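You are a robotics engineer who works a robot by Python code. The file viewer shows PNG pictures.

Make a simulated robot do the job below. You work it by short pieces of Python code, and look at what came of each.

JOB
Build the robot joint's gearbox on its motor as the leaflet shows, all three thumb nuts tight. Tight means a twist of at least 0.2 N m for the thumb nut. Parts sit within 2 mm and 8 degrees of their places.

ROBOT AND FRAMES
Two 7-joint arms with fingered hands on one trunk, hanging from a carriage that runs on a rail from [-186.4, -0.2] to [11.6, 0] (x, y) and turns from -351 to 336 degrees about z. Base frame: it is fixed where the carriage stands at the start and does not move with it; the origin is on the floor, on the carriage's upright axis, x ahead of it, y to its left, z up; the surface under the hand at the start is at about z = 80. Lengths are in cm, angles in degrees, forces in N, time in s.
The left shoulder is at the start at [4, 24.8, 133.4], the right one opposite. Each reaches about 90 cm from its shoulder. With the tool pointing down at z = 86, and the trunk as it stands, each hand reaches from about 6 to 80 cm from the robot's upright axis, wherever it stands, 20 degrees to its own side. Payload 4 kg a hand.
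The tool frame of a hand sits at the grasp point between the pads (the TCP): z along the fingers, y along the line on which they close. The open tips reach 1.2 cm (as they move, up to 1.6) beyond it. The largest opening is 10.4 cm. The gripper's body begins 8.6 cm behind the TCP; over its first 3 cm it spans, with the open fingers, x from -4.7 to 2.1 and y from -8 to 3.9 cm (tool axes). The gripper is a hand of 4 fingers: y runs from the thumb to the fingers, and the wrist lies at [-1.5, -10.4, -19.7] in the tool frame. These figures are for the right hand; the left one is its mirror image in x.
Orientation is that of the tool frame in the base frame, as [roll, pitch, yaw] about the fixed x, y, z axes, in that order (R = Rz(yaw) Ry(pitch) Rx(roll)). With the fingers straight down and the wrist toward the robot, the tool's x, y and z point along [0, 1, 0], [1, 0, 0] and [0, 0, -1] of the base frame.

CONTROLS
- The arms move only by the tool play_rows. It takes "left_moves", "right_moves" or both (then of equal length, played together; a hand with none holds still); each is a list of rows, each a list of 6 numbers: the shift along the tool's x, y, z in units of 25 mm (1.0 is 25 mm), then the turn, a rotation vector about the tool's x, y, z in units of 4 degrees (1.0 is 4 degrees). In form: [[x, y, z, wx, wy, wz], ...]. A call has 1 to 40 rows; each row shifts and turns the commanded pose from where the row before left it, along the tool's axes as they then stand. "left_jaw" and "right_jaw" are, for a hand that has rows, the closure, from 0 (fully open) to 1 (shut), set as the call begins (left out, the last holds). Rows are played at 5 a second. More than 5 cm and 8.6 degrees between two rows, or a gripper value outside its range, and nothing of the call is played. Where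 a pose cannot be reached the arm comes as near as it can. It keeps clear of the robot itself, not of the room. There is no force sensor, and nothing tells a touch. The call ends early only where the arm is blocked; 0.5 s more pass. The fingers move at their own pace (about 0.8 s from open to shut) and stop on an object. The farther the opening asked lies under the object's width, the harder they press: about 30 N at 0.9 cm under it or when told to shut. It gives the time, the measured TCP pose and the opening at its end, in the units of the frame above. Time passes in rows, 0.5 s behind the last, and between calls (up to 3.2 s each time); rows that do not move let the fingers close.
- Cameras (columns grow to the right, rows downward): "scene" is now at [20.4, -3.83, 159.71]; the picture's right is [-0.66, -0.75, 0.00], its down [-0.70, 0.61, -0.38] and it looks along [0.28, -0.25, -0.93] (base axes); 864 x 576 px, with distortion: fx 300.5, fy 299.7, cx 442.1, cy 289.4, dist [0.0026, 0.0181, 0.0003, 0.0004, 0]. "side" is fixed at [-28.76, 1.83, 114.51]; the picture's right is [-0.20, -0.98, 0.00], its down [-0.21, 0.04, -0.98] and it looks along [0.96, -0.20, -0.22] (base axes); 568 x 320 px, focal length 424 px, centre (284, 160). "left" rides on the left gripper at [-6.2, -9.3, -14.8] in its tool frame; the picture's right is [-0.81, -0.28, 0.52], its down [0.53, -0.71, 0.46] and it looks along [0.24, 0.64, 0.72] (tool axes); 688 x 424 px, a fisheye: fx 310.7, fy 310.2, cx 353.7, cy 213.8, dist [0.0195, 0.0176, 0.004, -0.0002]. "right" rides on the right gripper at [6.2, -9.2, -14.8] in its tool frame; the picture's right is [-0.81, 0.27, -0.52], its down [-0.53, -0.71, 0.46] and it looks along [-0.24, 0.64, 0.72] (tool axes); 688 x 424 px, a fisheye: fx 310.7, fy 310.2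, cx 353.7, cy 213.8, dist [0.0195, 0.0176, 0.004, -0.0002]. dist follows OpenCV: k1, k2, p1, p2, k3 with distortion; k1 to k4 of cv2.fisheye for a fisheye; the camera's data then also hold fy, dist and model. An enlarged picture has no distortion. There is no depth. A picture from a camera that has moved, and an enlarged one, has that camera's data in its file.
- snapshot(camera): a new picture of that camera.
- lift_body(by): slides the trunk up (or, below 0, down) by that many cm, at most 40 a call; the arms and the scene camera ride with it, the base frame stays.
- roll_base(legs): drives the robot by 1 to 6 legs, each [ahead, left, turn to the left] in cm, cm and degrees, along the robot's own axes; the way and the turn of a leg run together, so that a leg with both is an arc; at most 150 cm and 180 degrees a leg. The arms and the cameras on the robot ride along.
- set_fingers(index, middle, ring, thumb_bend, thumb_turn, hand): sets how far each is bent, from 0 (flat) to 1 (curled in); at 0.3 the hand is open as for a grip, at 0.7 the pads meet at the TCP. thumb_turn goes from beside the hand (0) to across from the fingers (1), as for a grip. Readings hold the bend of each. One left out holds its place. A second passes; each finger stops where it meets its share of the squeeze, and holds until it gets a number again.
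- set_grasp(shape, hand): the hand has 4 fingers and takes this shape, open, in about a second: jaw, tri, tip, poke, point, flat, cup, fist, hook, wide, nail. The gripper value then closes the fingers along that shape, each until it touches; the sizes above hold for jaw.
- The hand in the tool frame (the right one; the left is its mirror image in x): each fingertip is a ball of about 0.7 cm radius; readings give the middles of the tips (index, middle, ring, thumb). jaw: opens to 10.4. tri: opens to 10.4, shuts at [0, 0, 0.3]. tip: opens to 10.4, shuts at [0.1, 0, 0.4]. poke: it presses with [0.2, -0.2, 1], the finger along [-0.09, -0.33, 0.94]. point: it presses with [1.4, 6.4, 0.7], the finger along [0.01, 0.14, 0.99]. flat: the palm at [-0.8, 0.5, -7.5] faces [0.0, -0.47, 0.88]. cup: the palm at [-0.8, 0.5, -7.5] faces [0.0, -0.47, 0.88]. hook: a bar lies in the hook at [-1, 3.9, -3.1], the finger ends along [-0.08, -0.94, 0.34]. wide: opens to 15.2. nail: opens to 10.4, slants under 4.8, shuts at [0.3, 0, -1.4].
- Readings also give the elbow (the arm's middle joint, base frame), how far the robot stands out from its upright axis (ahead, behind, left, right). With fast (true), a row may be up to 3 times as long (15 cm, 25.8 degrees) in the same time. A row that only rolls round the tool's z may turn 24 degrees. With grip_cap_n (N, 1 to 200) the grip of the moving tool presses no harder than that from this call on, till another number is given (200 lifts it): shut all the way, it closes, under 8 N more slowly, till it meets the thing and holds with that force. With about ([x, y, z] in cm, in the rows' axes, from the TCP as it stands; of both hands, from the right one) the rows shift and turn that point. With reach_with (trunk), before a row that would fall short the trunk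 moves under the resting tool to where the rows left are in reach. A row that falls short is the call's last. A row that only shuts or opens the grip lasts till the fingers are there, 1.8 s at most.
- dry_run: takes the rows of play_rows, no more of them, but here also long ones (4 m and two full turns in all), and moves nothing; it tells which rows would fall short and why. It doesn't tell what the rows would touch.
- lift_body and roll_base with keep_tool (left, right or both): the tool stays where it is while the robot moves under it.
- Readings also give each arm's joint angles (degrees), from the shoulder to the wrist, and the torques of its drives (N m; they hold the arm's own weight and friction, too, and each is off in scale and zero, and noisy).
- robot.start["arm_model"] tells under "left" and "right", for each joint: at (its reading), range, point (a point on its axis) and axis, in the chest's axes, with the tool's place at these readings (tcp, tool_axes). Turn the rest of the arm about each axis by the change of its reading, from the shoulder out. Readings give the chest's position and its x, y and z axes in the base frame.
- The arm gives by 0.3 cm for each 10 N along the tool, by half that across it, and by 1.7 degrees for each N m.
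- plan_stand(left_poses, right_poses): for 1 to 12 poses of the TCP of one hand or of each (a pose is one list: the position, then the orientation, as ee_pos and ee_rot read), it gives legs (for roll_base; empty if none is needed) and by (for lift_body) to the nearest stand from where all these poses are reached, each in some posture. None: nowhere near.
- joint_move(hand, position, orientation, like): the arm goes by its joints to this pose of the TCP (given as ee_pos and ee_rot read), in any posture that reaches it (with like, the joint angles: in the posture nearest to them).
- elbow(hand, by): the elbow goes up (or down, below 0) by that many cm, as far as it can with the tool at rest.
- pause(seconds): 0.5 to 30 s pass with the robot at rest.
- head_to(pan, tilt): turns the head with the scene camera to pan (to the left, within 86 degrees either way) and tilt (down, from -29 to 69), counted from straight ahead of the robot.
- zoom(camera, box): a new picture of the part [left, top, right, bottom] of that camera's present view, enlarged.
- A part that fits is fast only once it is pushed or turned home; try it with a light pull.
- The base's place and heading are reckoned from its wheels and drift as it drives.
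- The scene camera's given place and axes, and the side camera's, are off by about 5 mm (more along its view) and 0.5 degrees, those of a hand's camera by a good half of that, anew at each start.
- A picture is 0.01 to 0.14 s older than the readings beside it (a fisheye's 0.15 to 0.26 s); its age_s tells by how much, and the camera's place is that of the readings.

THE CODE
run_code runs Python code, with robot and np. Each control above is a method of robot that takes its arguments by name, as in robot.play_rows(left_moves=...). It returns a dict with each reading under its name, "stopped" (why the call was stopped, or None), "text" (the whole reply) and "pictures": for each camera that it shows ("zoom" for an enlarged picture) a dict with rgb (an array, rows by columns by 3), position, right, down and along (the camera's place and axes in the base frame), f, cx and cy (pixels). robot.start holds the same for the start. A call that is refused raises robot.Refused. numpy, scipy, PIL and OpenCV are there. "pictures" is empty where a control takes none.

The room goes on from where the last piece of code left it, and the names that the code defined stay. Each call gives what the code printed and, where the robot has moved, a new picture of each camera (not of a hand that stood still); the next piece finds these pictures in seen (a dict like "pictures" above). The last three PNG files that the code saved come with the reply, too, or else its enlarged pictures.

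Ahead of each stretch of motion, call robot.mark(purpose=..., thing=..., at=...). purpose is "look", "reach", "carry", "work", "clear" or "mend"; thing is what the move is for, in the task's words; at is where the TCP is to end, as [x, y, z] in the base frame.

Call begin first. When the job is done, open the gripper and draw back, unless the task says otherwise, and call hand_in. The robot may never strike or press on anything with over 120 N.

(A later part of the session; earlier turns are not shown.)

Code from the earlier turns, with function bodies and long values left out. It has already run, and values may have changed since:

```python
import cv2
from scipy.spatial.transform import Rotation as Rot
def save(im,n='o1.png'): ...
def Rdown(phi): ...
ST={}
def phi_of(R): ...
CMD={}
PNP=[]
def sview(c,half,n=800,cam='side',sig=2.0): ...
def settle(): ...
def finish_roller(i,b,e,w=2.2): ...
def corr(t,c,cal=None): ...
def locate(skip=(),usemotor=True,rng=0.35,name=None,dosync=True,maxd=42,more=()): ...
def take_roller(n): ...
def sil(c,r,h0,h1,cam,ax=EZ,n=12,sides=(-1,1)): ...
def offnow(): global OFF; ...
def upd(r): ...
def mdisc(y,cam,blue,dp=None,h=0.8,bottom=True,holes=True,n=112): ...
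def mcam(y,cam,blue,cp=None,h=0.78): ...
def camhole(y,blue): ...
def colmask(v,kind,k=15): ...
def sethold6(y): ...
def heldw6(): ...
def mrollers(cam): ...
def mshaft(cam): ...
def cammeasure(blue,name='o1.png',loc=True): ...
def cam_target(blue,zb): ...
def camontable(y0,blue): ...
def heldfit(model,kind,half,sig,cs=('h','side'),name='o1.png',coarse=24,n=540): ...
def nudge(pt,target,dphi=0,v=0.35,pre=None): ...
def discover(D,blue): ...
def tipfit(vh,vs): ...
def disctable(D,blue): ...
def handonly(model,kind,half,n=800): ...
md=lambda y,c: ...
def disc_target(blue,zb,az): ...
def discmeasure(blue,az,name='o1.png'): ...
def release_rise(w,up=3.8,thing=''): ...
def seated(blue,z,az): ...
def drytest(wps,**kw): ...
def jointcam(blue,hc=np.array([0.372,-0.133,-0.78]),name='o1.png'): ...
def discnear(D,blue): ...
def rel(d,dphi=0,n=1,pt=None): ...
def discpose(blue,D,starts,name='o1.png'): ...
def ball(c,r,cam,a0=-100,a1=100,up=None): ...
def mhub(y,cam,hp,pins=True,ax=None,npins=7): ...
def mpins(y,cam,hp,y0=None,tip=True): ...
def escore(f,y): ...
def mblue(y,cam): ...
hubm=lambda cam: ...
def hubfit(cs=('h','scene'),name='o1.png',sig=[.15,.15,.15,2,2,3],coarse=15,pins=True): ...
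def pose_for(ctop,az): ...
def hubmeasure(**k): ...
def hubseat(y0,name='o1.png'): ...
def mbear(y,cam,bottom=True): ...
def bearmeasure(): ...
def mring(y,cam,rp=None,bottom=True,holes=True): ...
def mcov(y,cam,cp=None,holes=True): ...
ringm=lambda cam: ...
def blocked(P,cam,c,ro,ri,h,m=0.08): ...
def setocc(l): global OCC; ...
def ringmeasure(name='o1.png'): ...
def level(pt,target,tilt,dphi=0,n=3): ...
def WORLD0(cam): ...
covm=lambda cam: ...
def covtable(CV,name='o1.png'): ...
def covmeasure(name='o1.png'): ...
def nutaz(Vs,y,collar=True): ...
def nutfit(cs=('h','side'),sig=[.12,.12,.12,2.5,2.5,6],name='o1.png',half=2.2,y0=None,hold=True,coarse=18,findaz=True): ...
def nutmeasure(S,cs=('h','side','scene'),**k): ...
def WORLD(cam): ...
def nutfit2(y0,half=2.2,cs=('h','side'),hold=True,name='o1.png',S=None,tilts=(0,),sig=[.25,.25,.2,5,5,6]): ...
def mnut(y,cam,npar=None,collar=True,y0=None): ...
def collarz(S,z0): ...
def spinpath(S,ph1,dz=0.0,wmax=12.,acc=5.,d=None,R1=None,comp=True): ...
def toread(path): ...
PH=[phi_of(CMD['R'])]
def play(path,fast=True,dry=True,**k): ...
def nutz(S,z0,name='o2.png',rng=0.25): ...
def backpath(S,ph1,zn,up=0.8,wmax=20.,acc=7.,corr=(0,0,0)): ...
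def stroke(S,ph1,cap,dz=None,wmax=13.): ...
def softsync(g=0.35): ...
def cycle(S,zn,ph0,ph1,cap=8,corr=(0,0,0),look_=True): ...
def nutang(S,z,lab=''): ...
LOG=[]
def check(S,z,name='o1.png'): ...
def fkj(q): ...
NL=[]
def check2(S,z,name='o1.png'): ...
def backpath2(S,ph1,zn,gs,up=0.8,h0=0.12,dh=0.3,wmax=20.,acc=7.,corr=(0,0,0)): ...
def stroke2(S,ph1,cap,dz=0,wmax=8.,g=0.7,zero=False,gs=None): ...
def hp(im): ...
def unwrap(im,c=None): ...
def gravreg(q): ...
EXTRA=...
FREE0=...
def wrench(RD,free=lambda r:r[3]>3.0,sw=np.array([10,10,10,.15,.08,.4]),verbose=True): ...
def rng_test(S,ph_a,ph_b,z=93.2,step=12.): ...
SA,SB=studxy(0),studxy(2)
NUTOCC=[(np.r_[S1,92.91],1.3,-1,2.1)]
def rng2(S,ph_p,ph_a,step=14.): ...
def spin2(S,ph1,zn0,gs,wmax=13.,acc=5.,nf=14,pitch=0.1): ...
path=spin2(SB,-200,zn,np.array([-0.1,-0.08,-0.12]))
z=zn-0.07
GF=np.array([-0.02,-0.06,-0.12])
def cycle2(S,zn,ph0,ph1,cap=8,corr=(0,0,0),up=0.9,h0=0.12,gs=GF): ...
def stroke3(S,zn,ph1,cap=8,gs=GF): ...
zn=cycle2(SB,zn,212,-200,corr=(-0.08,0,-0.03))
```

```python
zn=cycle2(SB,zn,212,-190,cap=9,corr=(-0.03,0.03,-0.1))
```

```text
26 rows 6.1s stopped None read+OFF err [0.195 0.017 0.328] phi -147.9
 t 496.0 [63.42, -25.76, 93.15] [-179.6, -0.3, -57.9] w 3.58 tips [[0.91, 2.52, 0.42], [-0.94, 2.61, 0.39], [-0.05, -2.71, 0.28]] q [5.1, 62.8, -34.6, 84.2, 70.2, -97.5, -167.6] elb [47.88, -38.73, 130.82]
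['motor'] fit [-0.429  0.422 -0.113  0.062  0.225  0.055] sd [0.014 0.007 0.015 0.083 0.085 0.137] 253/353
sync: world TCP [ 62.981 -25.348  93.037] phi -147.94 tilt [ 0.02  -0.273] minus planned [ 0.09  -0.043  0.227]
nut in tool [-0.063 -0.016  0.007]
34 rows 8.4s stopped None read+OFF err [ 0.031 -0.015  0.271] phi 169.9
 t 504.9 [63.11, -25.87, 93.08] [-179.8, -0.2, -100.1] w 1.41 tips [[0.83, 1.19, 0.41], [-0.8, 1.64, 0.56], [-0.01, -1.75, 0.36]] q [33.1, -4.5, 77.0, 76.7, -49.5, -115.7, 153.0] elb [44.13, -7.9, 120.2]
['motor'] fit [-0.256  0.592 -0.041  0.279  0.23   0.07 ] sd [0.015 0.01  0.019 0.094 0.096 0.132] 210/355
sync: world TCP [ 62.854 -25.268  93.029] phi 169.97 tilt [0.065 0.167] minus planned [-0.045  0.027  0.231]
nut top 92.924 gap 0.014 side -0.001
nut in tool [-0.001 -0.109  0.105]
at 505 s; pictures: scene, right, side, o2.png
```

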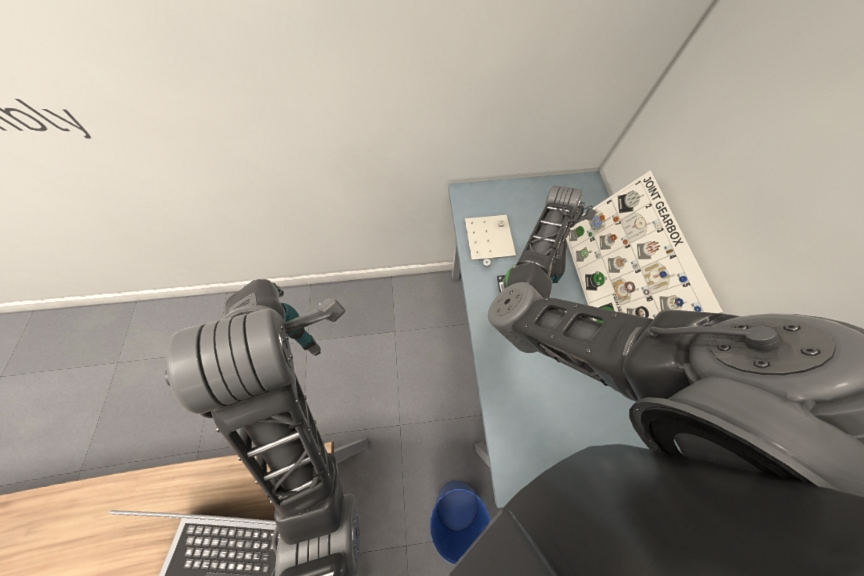

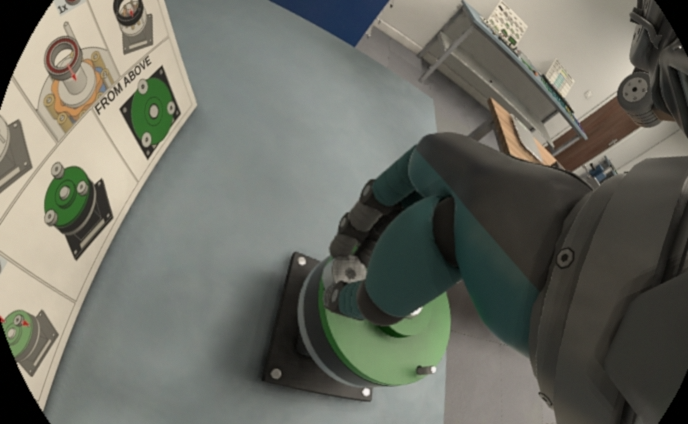

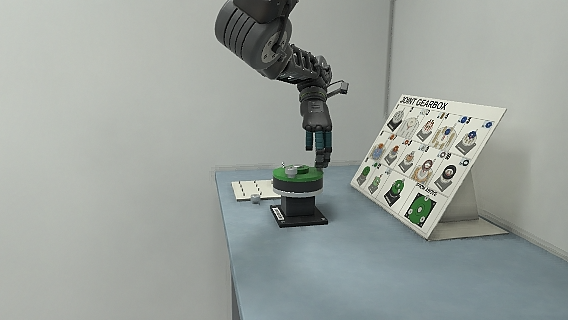

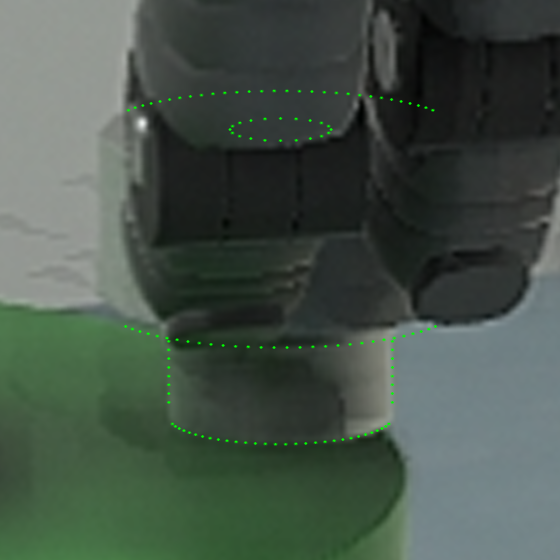

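```python
def softsync(g=(0.5,0.5,0.9)):
    e=PNP[-1]; p0,R0=e['cmd']; pw,Rw=e['world']; CMD['p']=p0+np.array(g)*(pw-p0); CMD['R']=Rot.from_rotvec(0.5*Rot.from_matrix(Rw@R0.T).as_rotvec()).as_matrix()@R0
    PH[0]=PH[0]+(phi_of(CMD['R'])-PH[0]+180)%360-180
softsync()
def check2(S,z,name='o1.png',n=1):
    for _ in range(n): settle()
    setocc(NUTOCC+[(np.r_[S,z],1.3,-1,2.1)]); locate(); phw=phi_of(PNP[-1]['world'][1]); pw,Rw=PNP[-1]['world']; z2=nutz(S,z,name=None,rng=0.1); e=Rw.T@(np.r_[S,z]-pw); a,im=nutang(S,z)
    T_=np.array(ST['right_fingertips'])[[0,1,3]]; d=T_[:,:2]-e[:2]; ang=np.degrees(np.arctan2(-d[:,0]*[1,1,-1],d[:,1]*[1,1,-1]))
    NL.append(dict(ph=phw,a=a,z=z2,tips=T_,e=e,tq=ST['right_joint torques'],im=im)); print('nut in tool',e,'corner in hand %.1f'%((a-phw)%30),'tips x',T_[:,0],'fwd angle',np.round(ang,1),'dist',np.round(np.linalg.norm(d,axis=1),2)); softsync()
    save(np.hstack([im,sview(np.r_[S,z-0.8],3.2,640)['rgb']]),name); return z2
GT=np.array([-0.05,0.03,-0.12]); zn=92.915
path=backpath2(SB,28,zn,GT,up=0.9,corr=(0,0,-0.08)); PH.append(28.); play(path,right_jaw=1-3.7/10.4); check2(SB,zn)
```

```text
16 rows 3.4s stopped None read+OFF err [ 0.002  0.194 -0.043] phi 28.0
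 t 508.8 [62.88, -25.21, 92.68] [179.8, 0.5, 118.0] w 3.82 tips [[0.94, 2.57, 0.32], [-0.84, 2.64, 0.37], [-0.02, -2.63, 0.24]] q [-58.7, 55.0, 14.2, 107.7, 21.3, -19.5, 40.1] elb [32.95, -48.33, 135.31]
['motor', 'N1'] fit [-0.008  0.034  0.045  0.031 -0.007  0.084] sd [0.008 0.005 0.013 0.067 0.051 0.074] 318/342 34/122
sync: world TCP [ 62.892 -25.196  92.725] phi 27.99 tilt [-0.317 -0.418] minus planned [-0.019  0.06   0.01 ]
nut top 92.934 gap 0.024 side -0.001
corner az 17.9 [(11131, np.float64(17.9)), (11120, np.float64(18.0)), (11110, np.float64(17.8)), (10887, np.float64(18.2))] hand phi 28.0
nut in tool [-0.114  0.019 -0.189] corner in hand 20.0 tips x [ 0.94 -0.84 -0.02] fwd angle [-22.4  15.5   2. ] dist [2.76 2.72 2.65]
at 509 s; pictures: scene, right, side, o1.png
```

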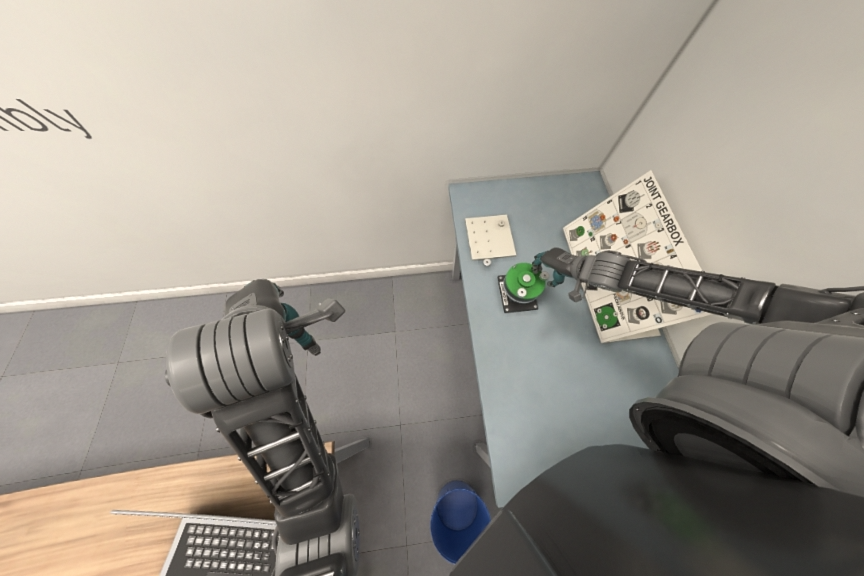

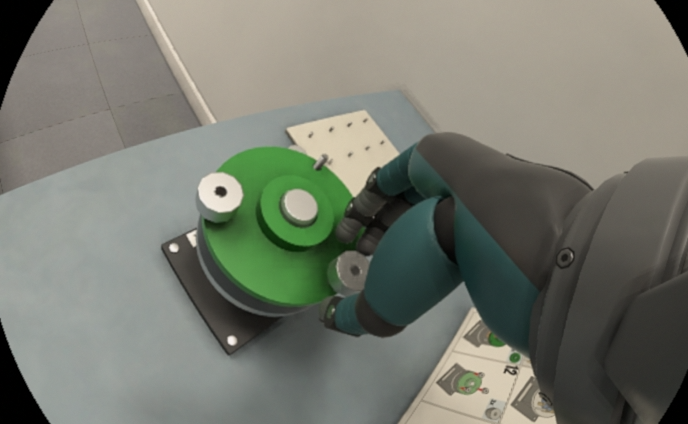

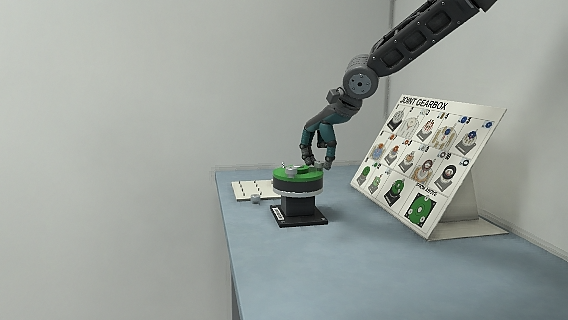

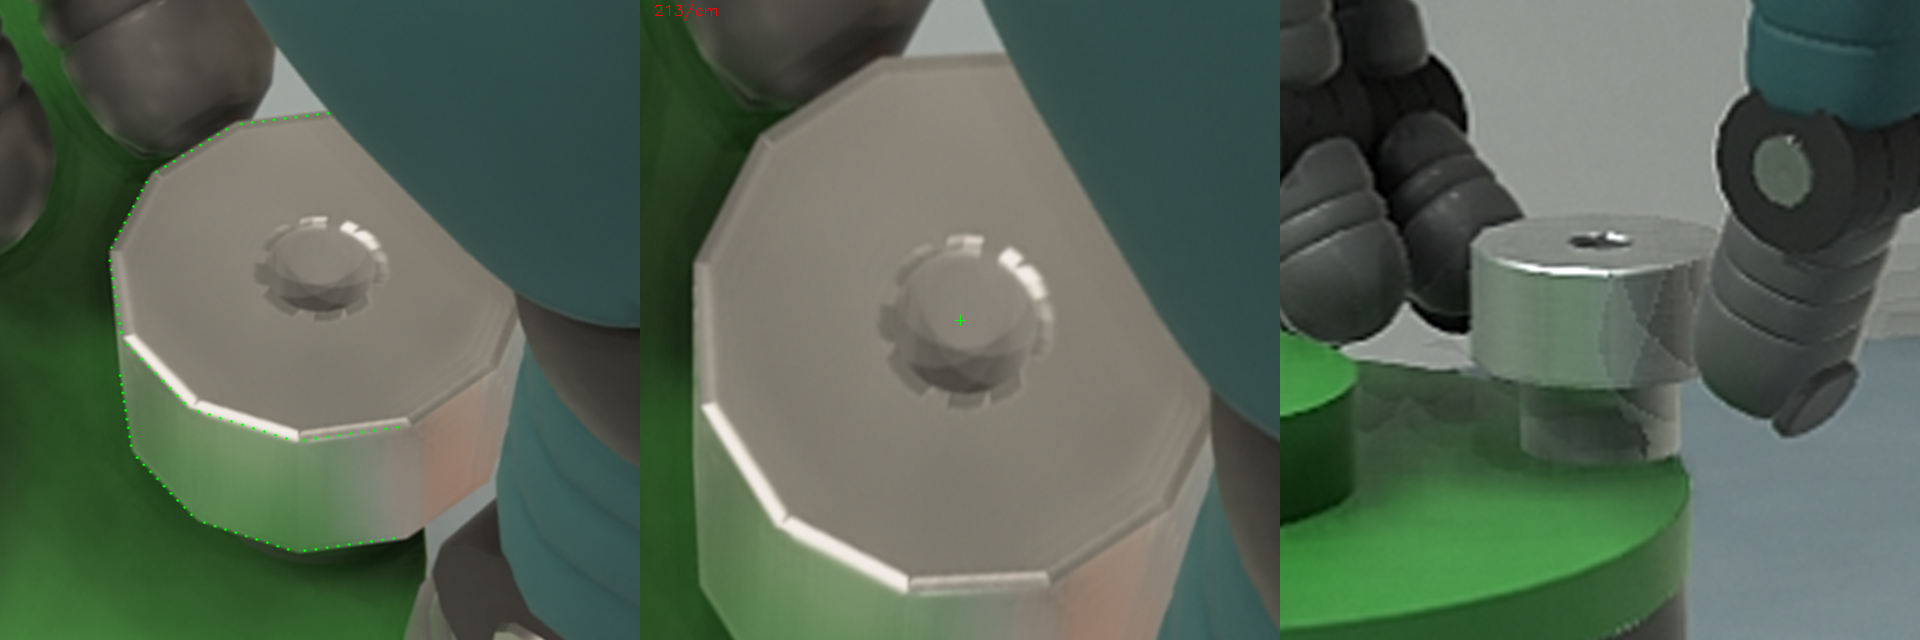

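```python
def getRD(): return FREE0+EXTRA+[(l['clock'],np.array(l['right_joint angles']),np.array(l['right_joint torques']),l['right_gripper_width']) for l in LOG if isinstance(l,dict) and 'right_joint torques' in l]
CARRY=[(446.5,452.0)]
def twist():
    return wrench(getRD(),free=lambda r:r[3]>3.0 or any(a<r[0]<b+0.01 for a,b in CARRY))
def strips(k0): save(np.vstack([unwrap(n['im'][:,640:]) for n in NL[k0:]]),'o2.png')
K0=len(NL)-1
stroke2(SB,PH[0]-50,21,dz=0.02,zero=True); check2(SB,92.915); strips(K0); x=twist()
```

```text
8 rows 2.6s stopped None read+OFF err [ 0.164  0.253 -0.064] phi -22.1
 t 511.9 [63.27, -25.06, 92.69] [179.7, -0.1, 67.9] w 1.61 tips [[0.89, 1.1, 0.26], [-0.91, 1.69, 0.41], [0.0, -1.65, 0.13]] q [-38.5, 19.7, 17.4, 113.3, -6.6, -58.0, 62.2] elb [21.81, -37.34, 121.48]
['motor', 'N1'] fit [-0.251 -0.04   0.031 -0.13  -0.039  0.025] sd [0.005 0.004 0.011 0.057 0.044 0.049] 268/306 114/122
sync: world TCP [ 63.029 -25.1    92.721] phi -22.07 tilt [-0.243 -0.317] minus planned [ 0.084  0.141 -0.022]
nut top 92.913 gap 0.003 side 0.000
corner az 29.9 [(8842, np.float64(29.9)), (8803, np.float64(29.9)), (8766, np.float64(29.6)), (8498, np.float64(28.6))] hand phi -22.1
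nut in tool [-0.199  0.008 -0.193] corner in hand 22.0 tips x [ 0.89 -0.91  0.  ] fwd angle [-44.9  22.9   6.8] dist [1.54 1.83 1.67]
masses [1.   0.8  1.22 1.36 0.99 0.44 1.15] zero [-1.12 -0.26  0.65 -0.81  0.13 -0.02 -0.  ] chi2 184.5/336
416.0 2 F [-3.5  1.5  1. ] T [-0.01 -0.    0.04] sd Tz 0.05
418.4 1 F [-3.   0.3 -3.4] T [0.02 0.   0.1 ] sd Tz 0.07
419.8 2 F [-5.7  1.1 -2.8] T [ 0.03 -0.01  0.1 ] sd Tz 0.06
425.7 2 F [-3.1 -1.1 -2.2] T [-0.   -0.03  0.13] sd Tz 0.05
427.7 2 F [-5.8 -1.  -1.7] T [-0.01 -0.02  0.27] sd Tz 0.05
429.7 2 F [-3.9  0.4 -0. ] T [-0.01  0.02  0.3 ] sd Tz 0.06
431.5 2 F [-8.  -5.6 -4.8] T [ 0.06 -0.01  0.06] sd Tz 0.06
437.9 2 F [-1.7  4.9  0.7] T [-0.02 -0.04  0.07] sd Tz 0.05
446.4 1 F [-0.   0.1  0.3] T [-0.05 -0.   -0.03] sd Tz 0.06
452.9 2 F [-0.3  0.4 -1.5] T [-0.03 -0.03 -0.  ] sd Tz 0.06
458.3 2 F [-5.5  1.6 -1.3] T [-0.    0.02  0.01] sd Tz 0.06
473.8 4 F [-3.7  2.2 -1.1] T [-0.08  0.01  0.  ] sd Tz 0.05
504.9 2 F [-6.2  2.8 -2.5] T [-0.03  0.01  0.01] sd Tz 0.06
511.9 2 F [-4.  -0.1 -1. ] T [ 0.04 -0.01  0.14] sd Tz 0.06
at 512 s; pictures: scene, right, side, o1.png, o2.png
```

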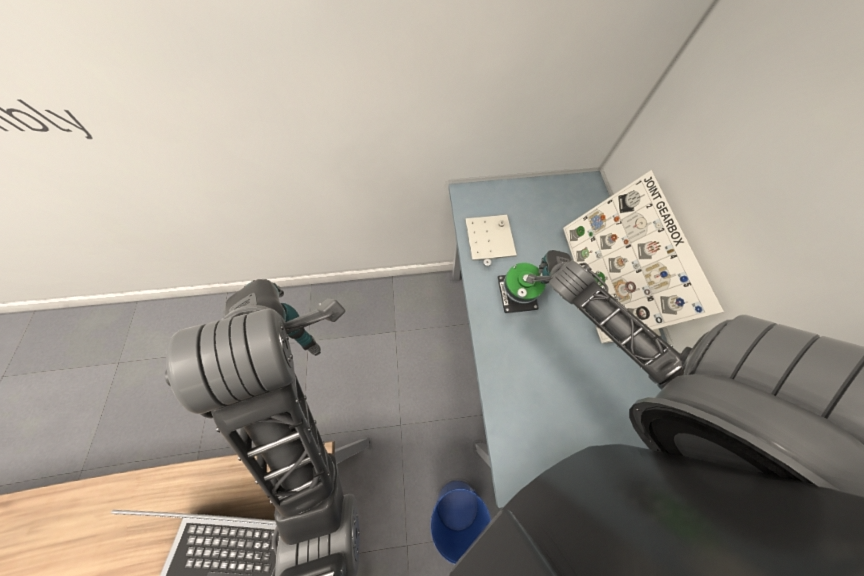

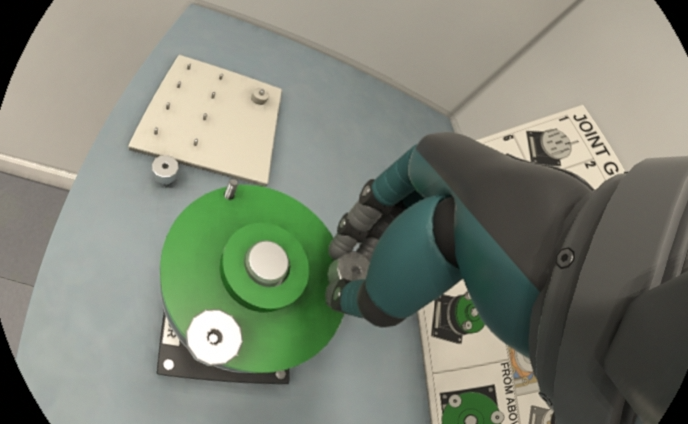

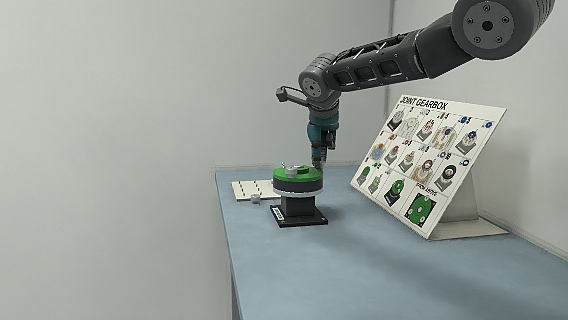

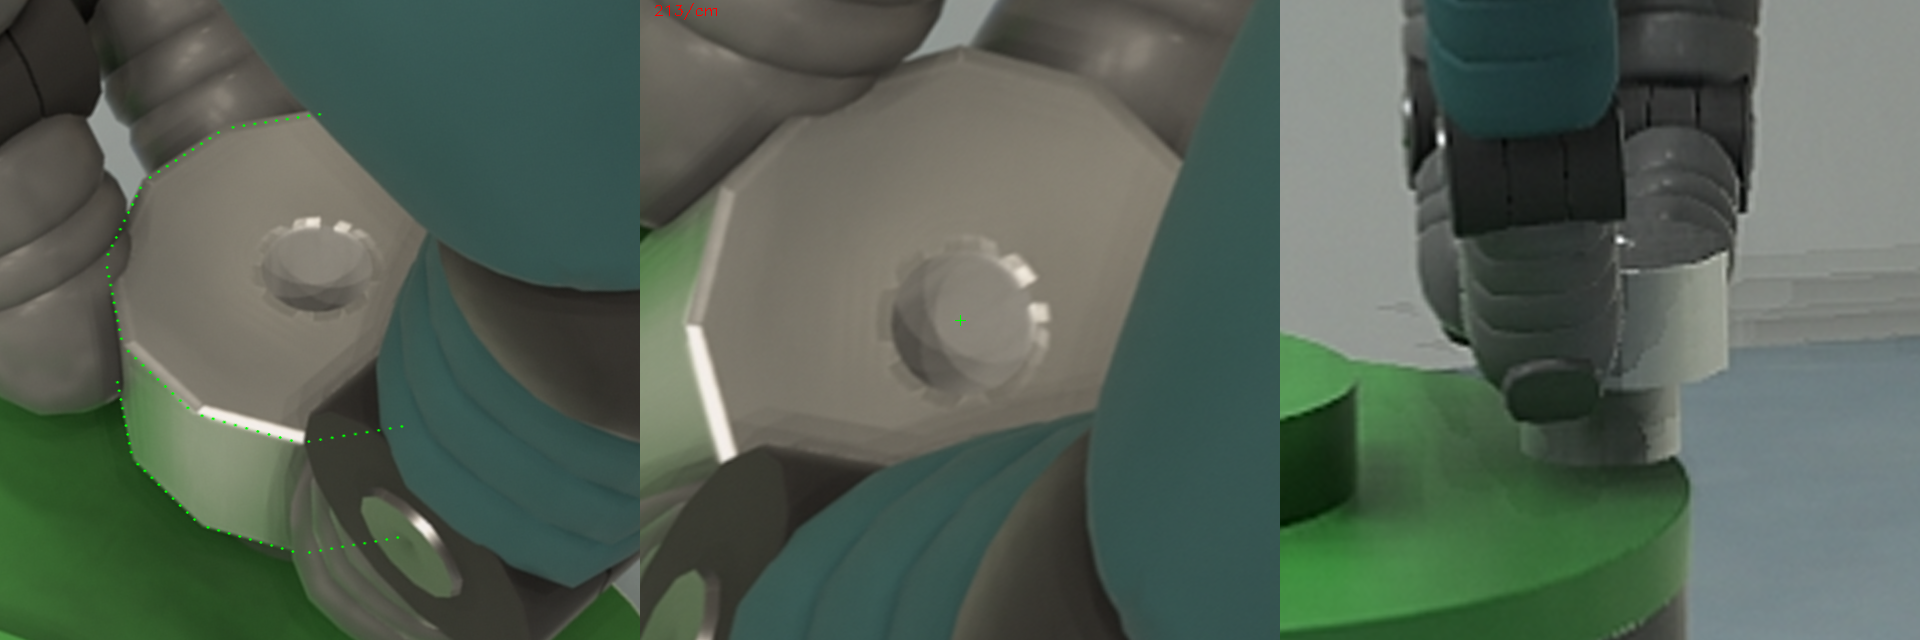

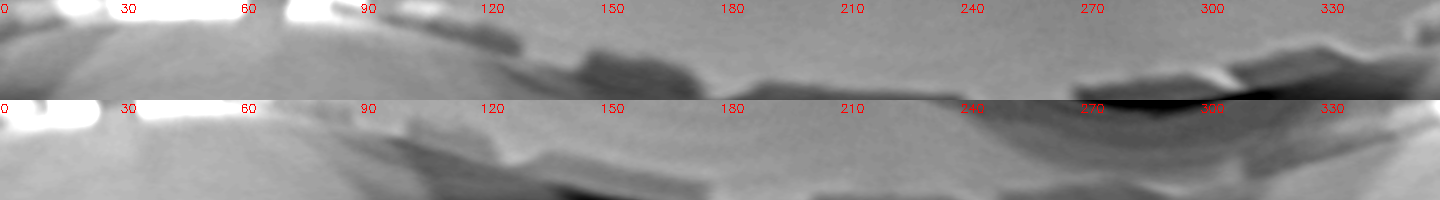

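```python
def unwrap(im,c=None):
    g=cv2.cvtColor(im,cv2.COLOR_RGB2GRAY).astype(np.float32); cx,cy=(324,318) if c is None else c
    a=np.radians(np.arange(0,360,0.25)); r=np.arange(55,105,0.5)[::-1]; X=(cx+r[:,None]*np.cos(a)).astype(np.float32); Y=(cy-r[:,None]*np.sin(a)).astype(np.float32)
    u=cv2.remap(g,X,Y,cv2.INTER_LINEAR); u=np.clip((u-np.median(u[:20]))*3.5+150,0,255).astype(np.uint8); u=np.dstack([u]*3).copy()
    for d in range(0,360,30): cv2.putText(u,str(d),(d*4,12),0,0.4,(255,0,0),1)
    return u
import io,contextlib
def twist(n=3):
    f=io.StringIO()
    with contextlib.redirect_stdout(f): x=wrench(getRD(),free=lambda r:r[3]>3.0 or any(a<r[0]<b+0.01 for a,b in CARRY))
    print('\n'.join(f.getvalue().strip().split('\n')[-n:])); return x
stroke2(SB,PH[0]-25,22,g=0.9); check2(SB,92.91); strips(K0); x=twist()
```

```text
4 rows 1.2s stopped None read+OFF err [ 0.156  0.151 -0.074] phi -46.9
 t 513.6 [63.34, -25.22, 92.66] [179.7, 0.0, 43.1] w 1.55 tips [[0.89, 1.1, 0.26], [-0.81, 1.71, 0.41], [-0.1, -1.62, 0.29]] q [-29.7, 13.7, 16.3, 111.2, -17.0, -75.4, 78.6] elb [23.01, -32.78, 118.21]
['motor', 'N1'] fit [-0.247  0.096  0.076 -0.113 -0.     0.175] sd [0.005 0.004 0.01  0.054 0.046 0.048] 277/317 101/122
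sync: world TCP [ 63.083 -25.144  92.726] phi -46.92 tilt [-0.264 -0.278] minus planned [0.16  0.126 0.002]
nut top 92.912 gap 0.002 side -0.001
corner az 7.5 [(8848, np.float64(7.5)), (8633, np.float64(7.1)), (8471, np.float64(7.1)), (8426, np.float64(6.8))] hand phi -46.9
nut in tool [-0.186  0.023 -0.183] corner in hand 24.4 tips x [ 0.89 -0.88  0.02] fwd angle [-45.   21.4   6.9] dist [1.52 1.9  1.72]
504.9 2 F [-6.2  2.8 -2.5] T [-0.03  0.01  0.01] sd Tz 0.06
511.9 2 F [-4.  -0.1 -1. ] T [ 0.03 -0.01  0.14] sd Tz 0.06
513.6 2 F [-5.4  0.4 -1.7] T [ 0.07 -0.01  0.12] sd Tz 0.06
at 514 s; pictures: scene, right, side, o1.png, o2.png
```

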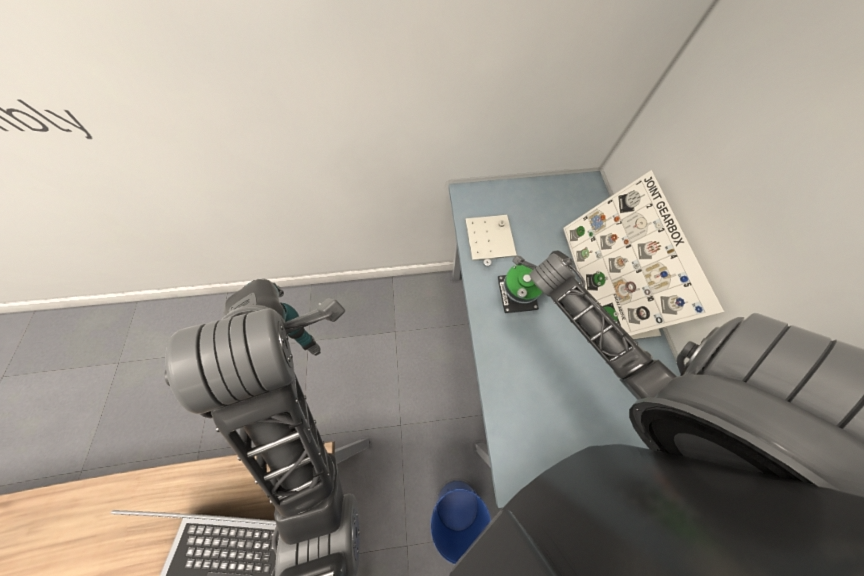

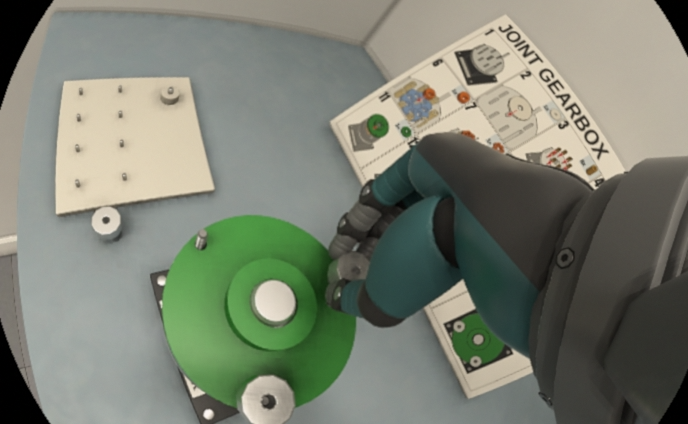

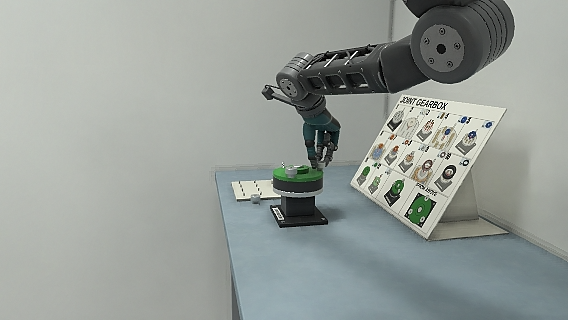

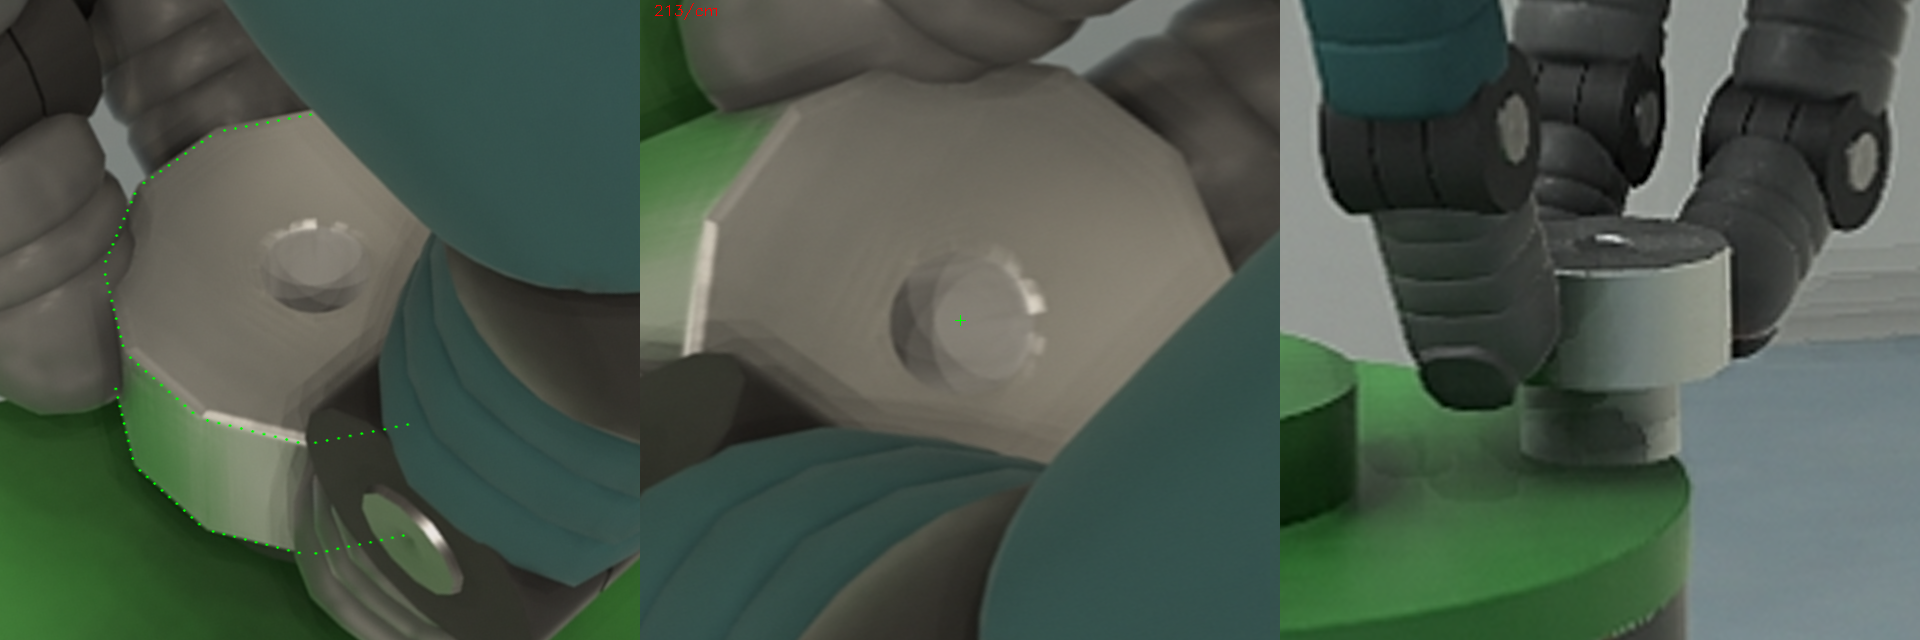

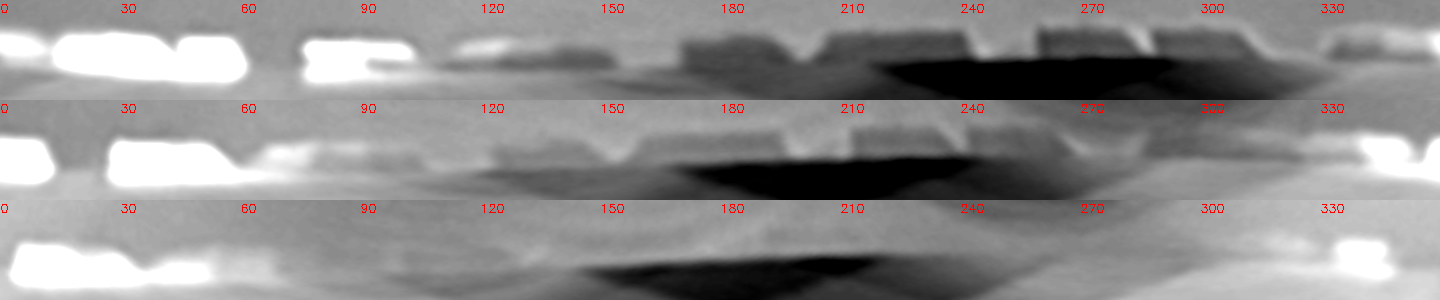

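```python
stroke2(SB,PH[0]-30,22,g=0.9,dz=0.03); check2(SB,92.905); strips(K0); x=twist()
```

```text
5 rows 1.4s stopped None read+OFF err [ 0.181  0.147 -0.047] phi -76.7
 t 515.5 [63.45, -25.3, 92.72] [179.8, -0.3, 13.3] w 1.56 tips [[0.89, 1.1, 0.26], [-0.88, 1.79, 0.37], [-0.14, -1.58, 0.15]] q [-19.3, 12.2, 15.4, 104.6, -20.4, -95.0, 99.2] elb [26.95, -28.72, 116.06]
['motor', 'N1'] fit [-0.351  0.153  0.    -0.205  0.198  0.159] sd [0.006 0.005 0.012 0.064 0.053 0.053] 271/334 68/122
sync: world TCP [ 63.089 -25.147  92.72 ] phi -76.74 tilt [-0.257 -0.02 ] minus planned [ 0.173  0.112 -0.036]
nut top 92.910 gap 0.000 side -0.003
corner az 17.3 [(9195, np.float64(17.3)), (9144, np.float64(16.5)), (9042, np.float64(16.8)), (8082, np.float64(21.7))] hand phi -76.7
nut in tool [-0.157  0.107 -0.184] corner in hand 4.0 tips x [ 0.89 -0.88 -0.07] fwd angle [-46.5  23.3   2.9] dist [1.44 1.83 1.7 ]
511.9 2 F [-4.  -0.1 -1. ] T [ 0.03 -0.01  0.14] sd Tz 0.06
513.6 2 F [-5.4  0.4 -1.8] T [ 0.06 -0.01  0.12] sd Tz 0.06
515.5 2 F [-7.2  3.  -2.7] T [ 0.02 -0.02  0.24] sd Tz 0.06
at 516 s; pictures: scene, right, side, o1.png, o2.png
```

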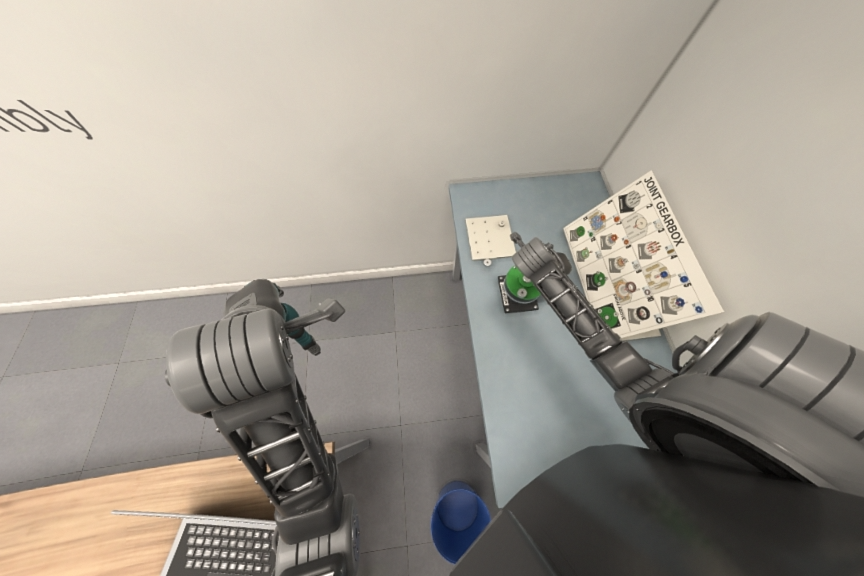

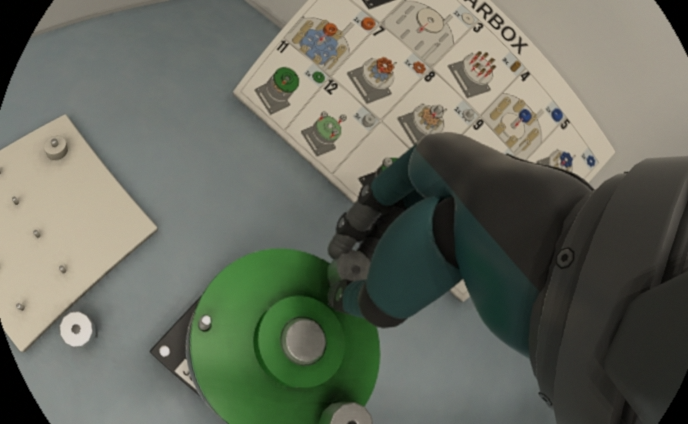

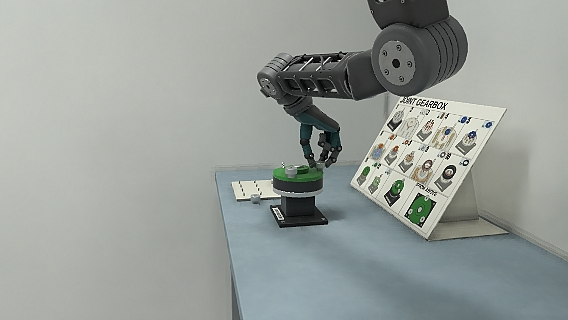

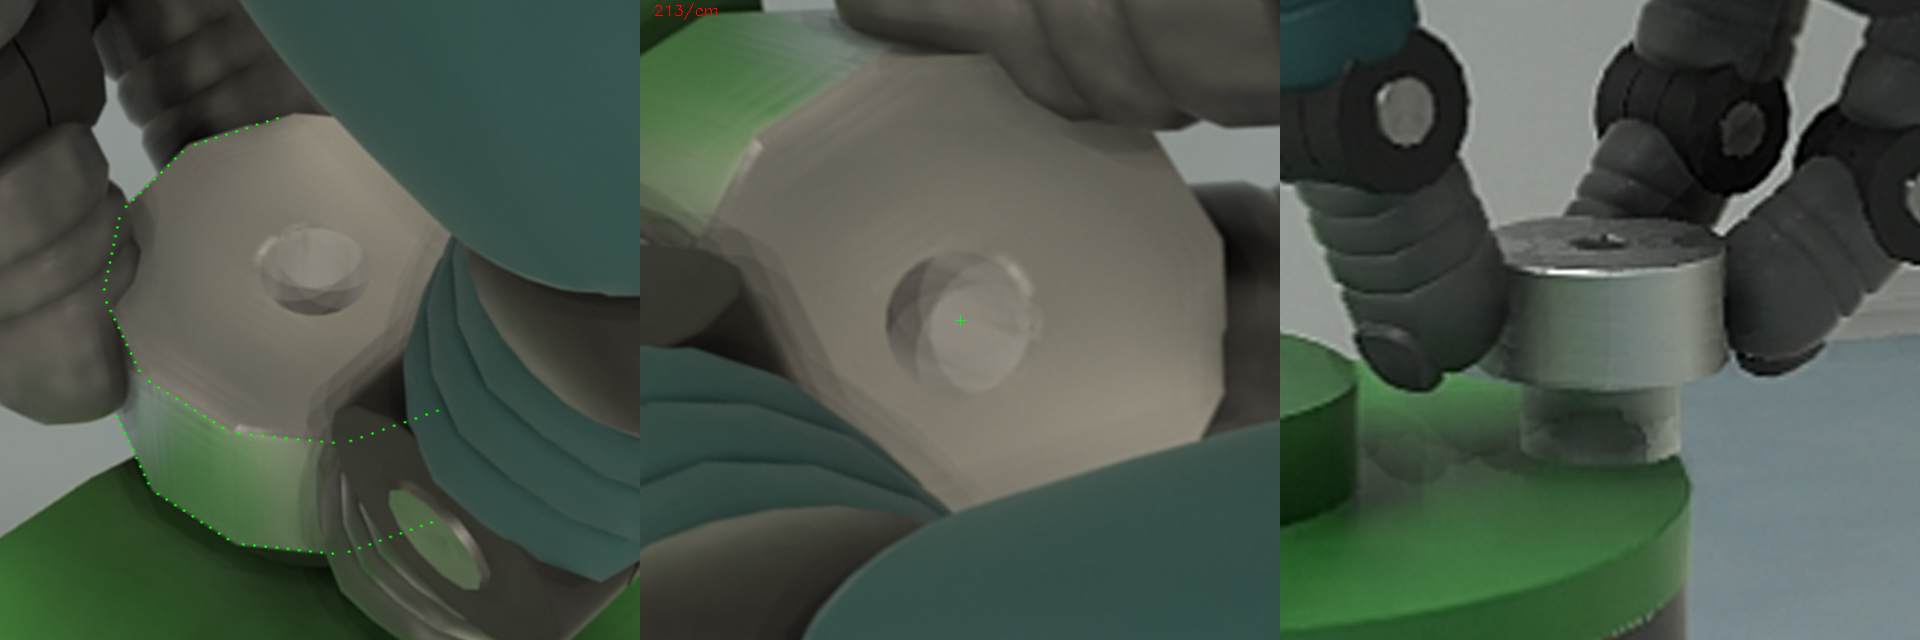

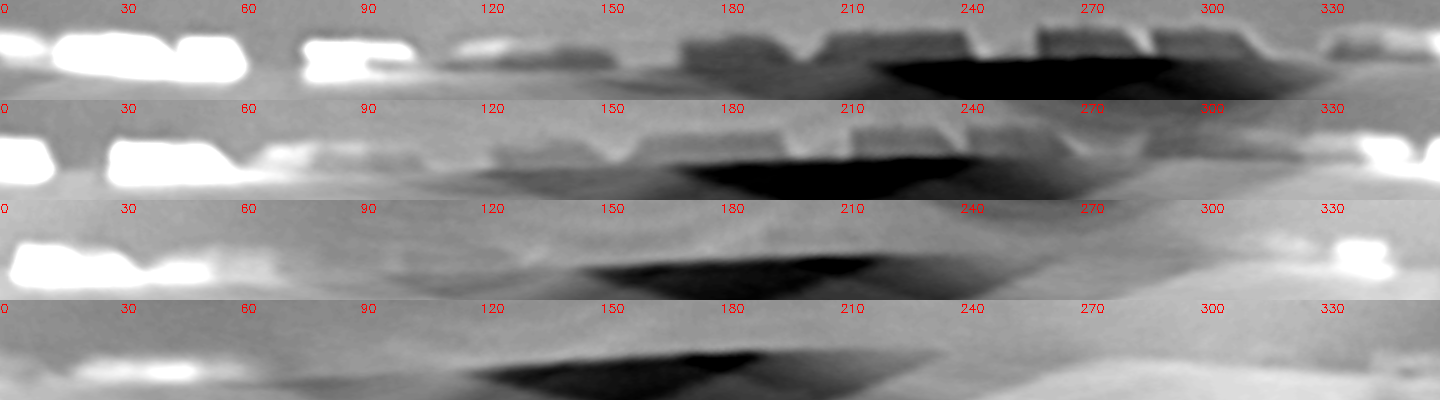

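```python
stroke2(SB,PH[0]-28,23,g=0.6,dz=0.03,gs=np.array([-0.1,0.05,-0.12])); check2(SB,92.905,n=2); x=twist()
```

```text
5 rows 1.4s stopped None read+OFF err [ 0.566 -0.241 -0.015] phi -105.2
 t 517.4 [63.95, -25.8, 92.75] [179.7, -0.4, -15.2] w 1.29 tips [[0.78, 0.48, 0.23], [-0.46, 1.72, 0.33], [0.59, -0.79, 0.13]] q [-8.8, 10.1, 19.5, 95.6, -20.7, -109.0, 116.3] elb [31.11, -24.74, 115.14]
['motor'] fit [-0.348  0.395  0.013 -0.006  0.362 -0.001] sd [0.01  0.005 0.014 0.094 0.069 0.093] 278/347
sync: world TCP [ 63.532 -25.595  92.873] phi -105.20 tilt [-0.55  -0.112] minus planned [ 0.537 -0.338  0.119]
nut top 92.913 gap 0.003 side -0.000
corner az 18.0 [(5010, np.float64(18.0)), (4900, np.float64(18.8)), (4408, np.float64(7.2)), (4327, np.float64(12.5))] hand phi -105.2
nut in tool [-0.632 -0.148 -0.036] corner in hand 3.2 tips x [ 0.78 -0.47  0.68] fwd angle [-69.9  -5.2  58.2] dist [1.5  1.78 1.54]
513.6 2 F [-5.4  0.4 -1.8] T [ 0.06 -0.01  0.12] sd Tz 0.06
515.5 2 F [-7.2  3.  -2.7] T [ 0.02 -0.02  0.24] sd Tz 0.06
517.4 3 F [-15.4  -0.1  -6.7] T [ 0.01 -0.01  0.08] sd Tz 0.05
at 518 s; pictures: scene, right, side, o1.png
```

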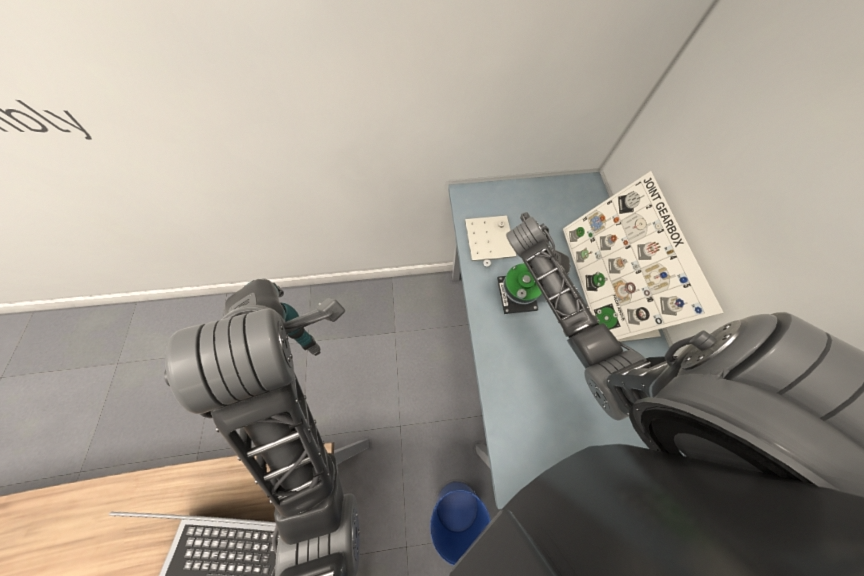

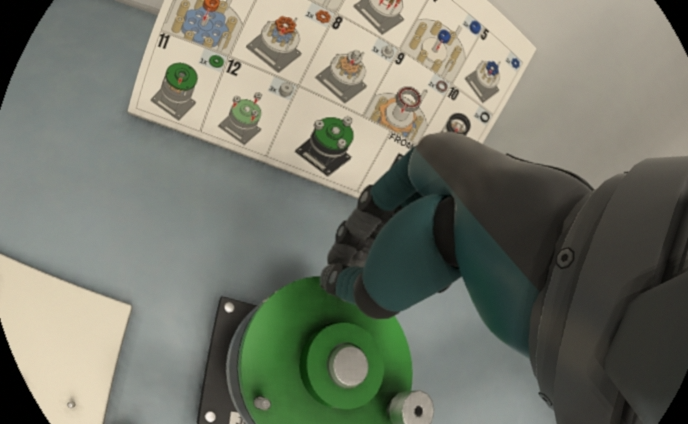

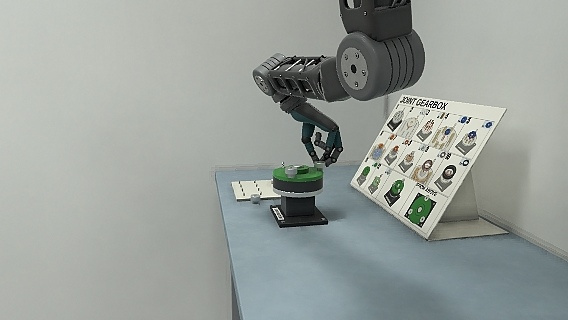

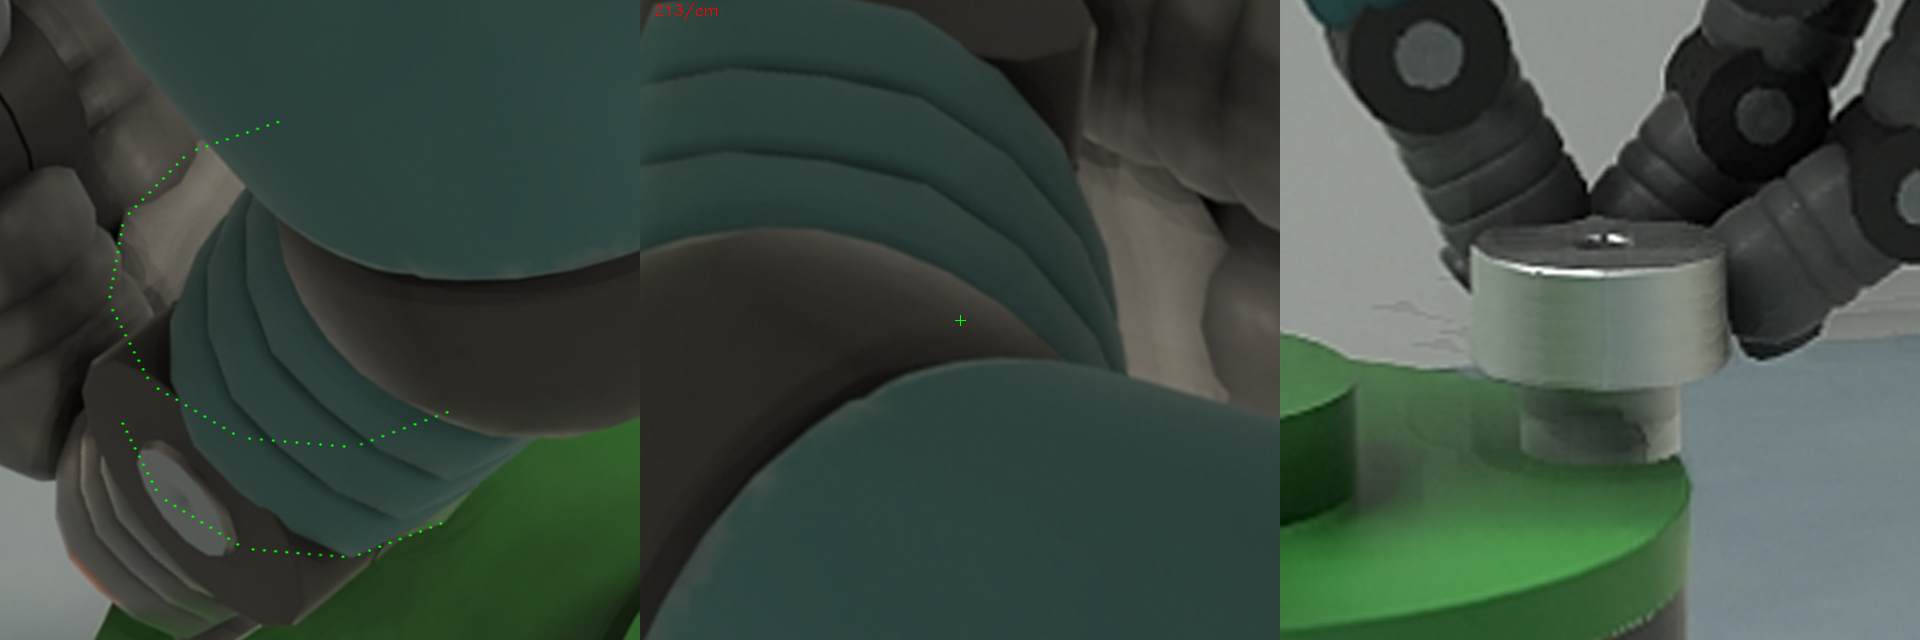

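```python
GT=np.array([0.06,0.0,-0.14]); zn=92.915
robot.mark(purpose='work',thing='thumb nut',at=[float(SB[0]),float(SB[1]),92.8])
path=backpath2(SB,15,zn,GT,up=1.3,h0=0.5,dh=0.5,corr=(0,0,-0.03)); PH.append(15.); play(path,right_jaw=1-3.7/10.4); check2(SB,zn); strips(K0)
```

```text
11 rows 2.5s stopped None read+OFF err [-0.517 -0.004 -0.136] phi 14.8
 t 520.9 [62.47, -25.46, 92.62] [179.8, -0.2, 104.8] w 3.67 tips [[0.94, 2.45, 0.36], [-0.76, 2.56, 0.41], [0.02, -2.63, 0.32]] q [-56.7, 51.2, 12.7, 110.3, 7.3, -28.4, 60.2] elb [31.31, -47.58, 133.67]
['motor', 'N1'] fit [ 0.006  0.144  0.035 -0.075 -0.064 -0.078] sd [0.006 0.004 0.012 0.064 0.048 0.057] 315/333 75/122
sync: world TCP [ 62.516 -25.336  92.685] phi 14.72 tilt [ 0.169 -0.206] minus planned [-0.461  0.008 -0.06 ]
nut top 92.924 gap 0.014 side -0.000
corner az 15.5 [(11588, np.float64(15.5)), (11532, np.float64(15.4)), (11489, np.float64(15.4)), (11062, np.float64(15.9))] hand phi 14.7
nut in tool [-0.064  0.444 -0.228] corner in hand 0.8 tips x [ 0.94 -0.76  0.02] fwd angle [-26.6  18.2   1.6] dist [2.24 2.23 3.08]
at 521 s; pictures: scene, right, side, o1.png, o2.png
```

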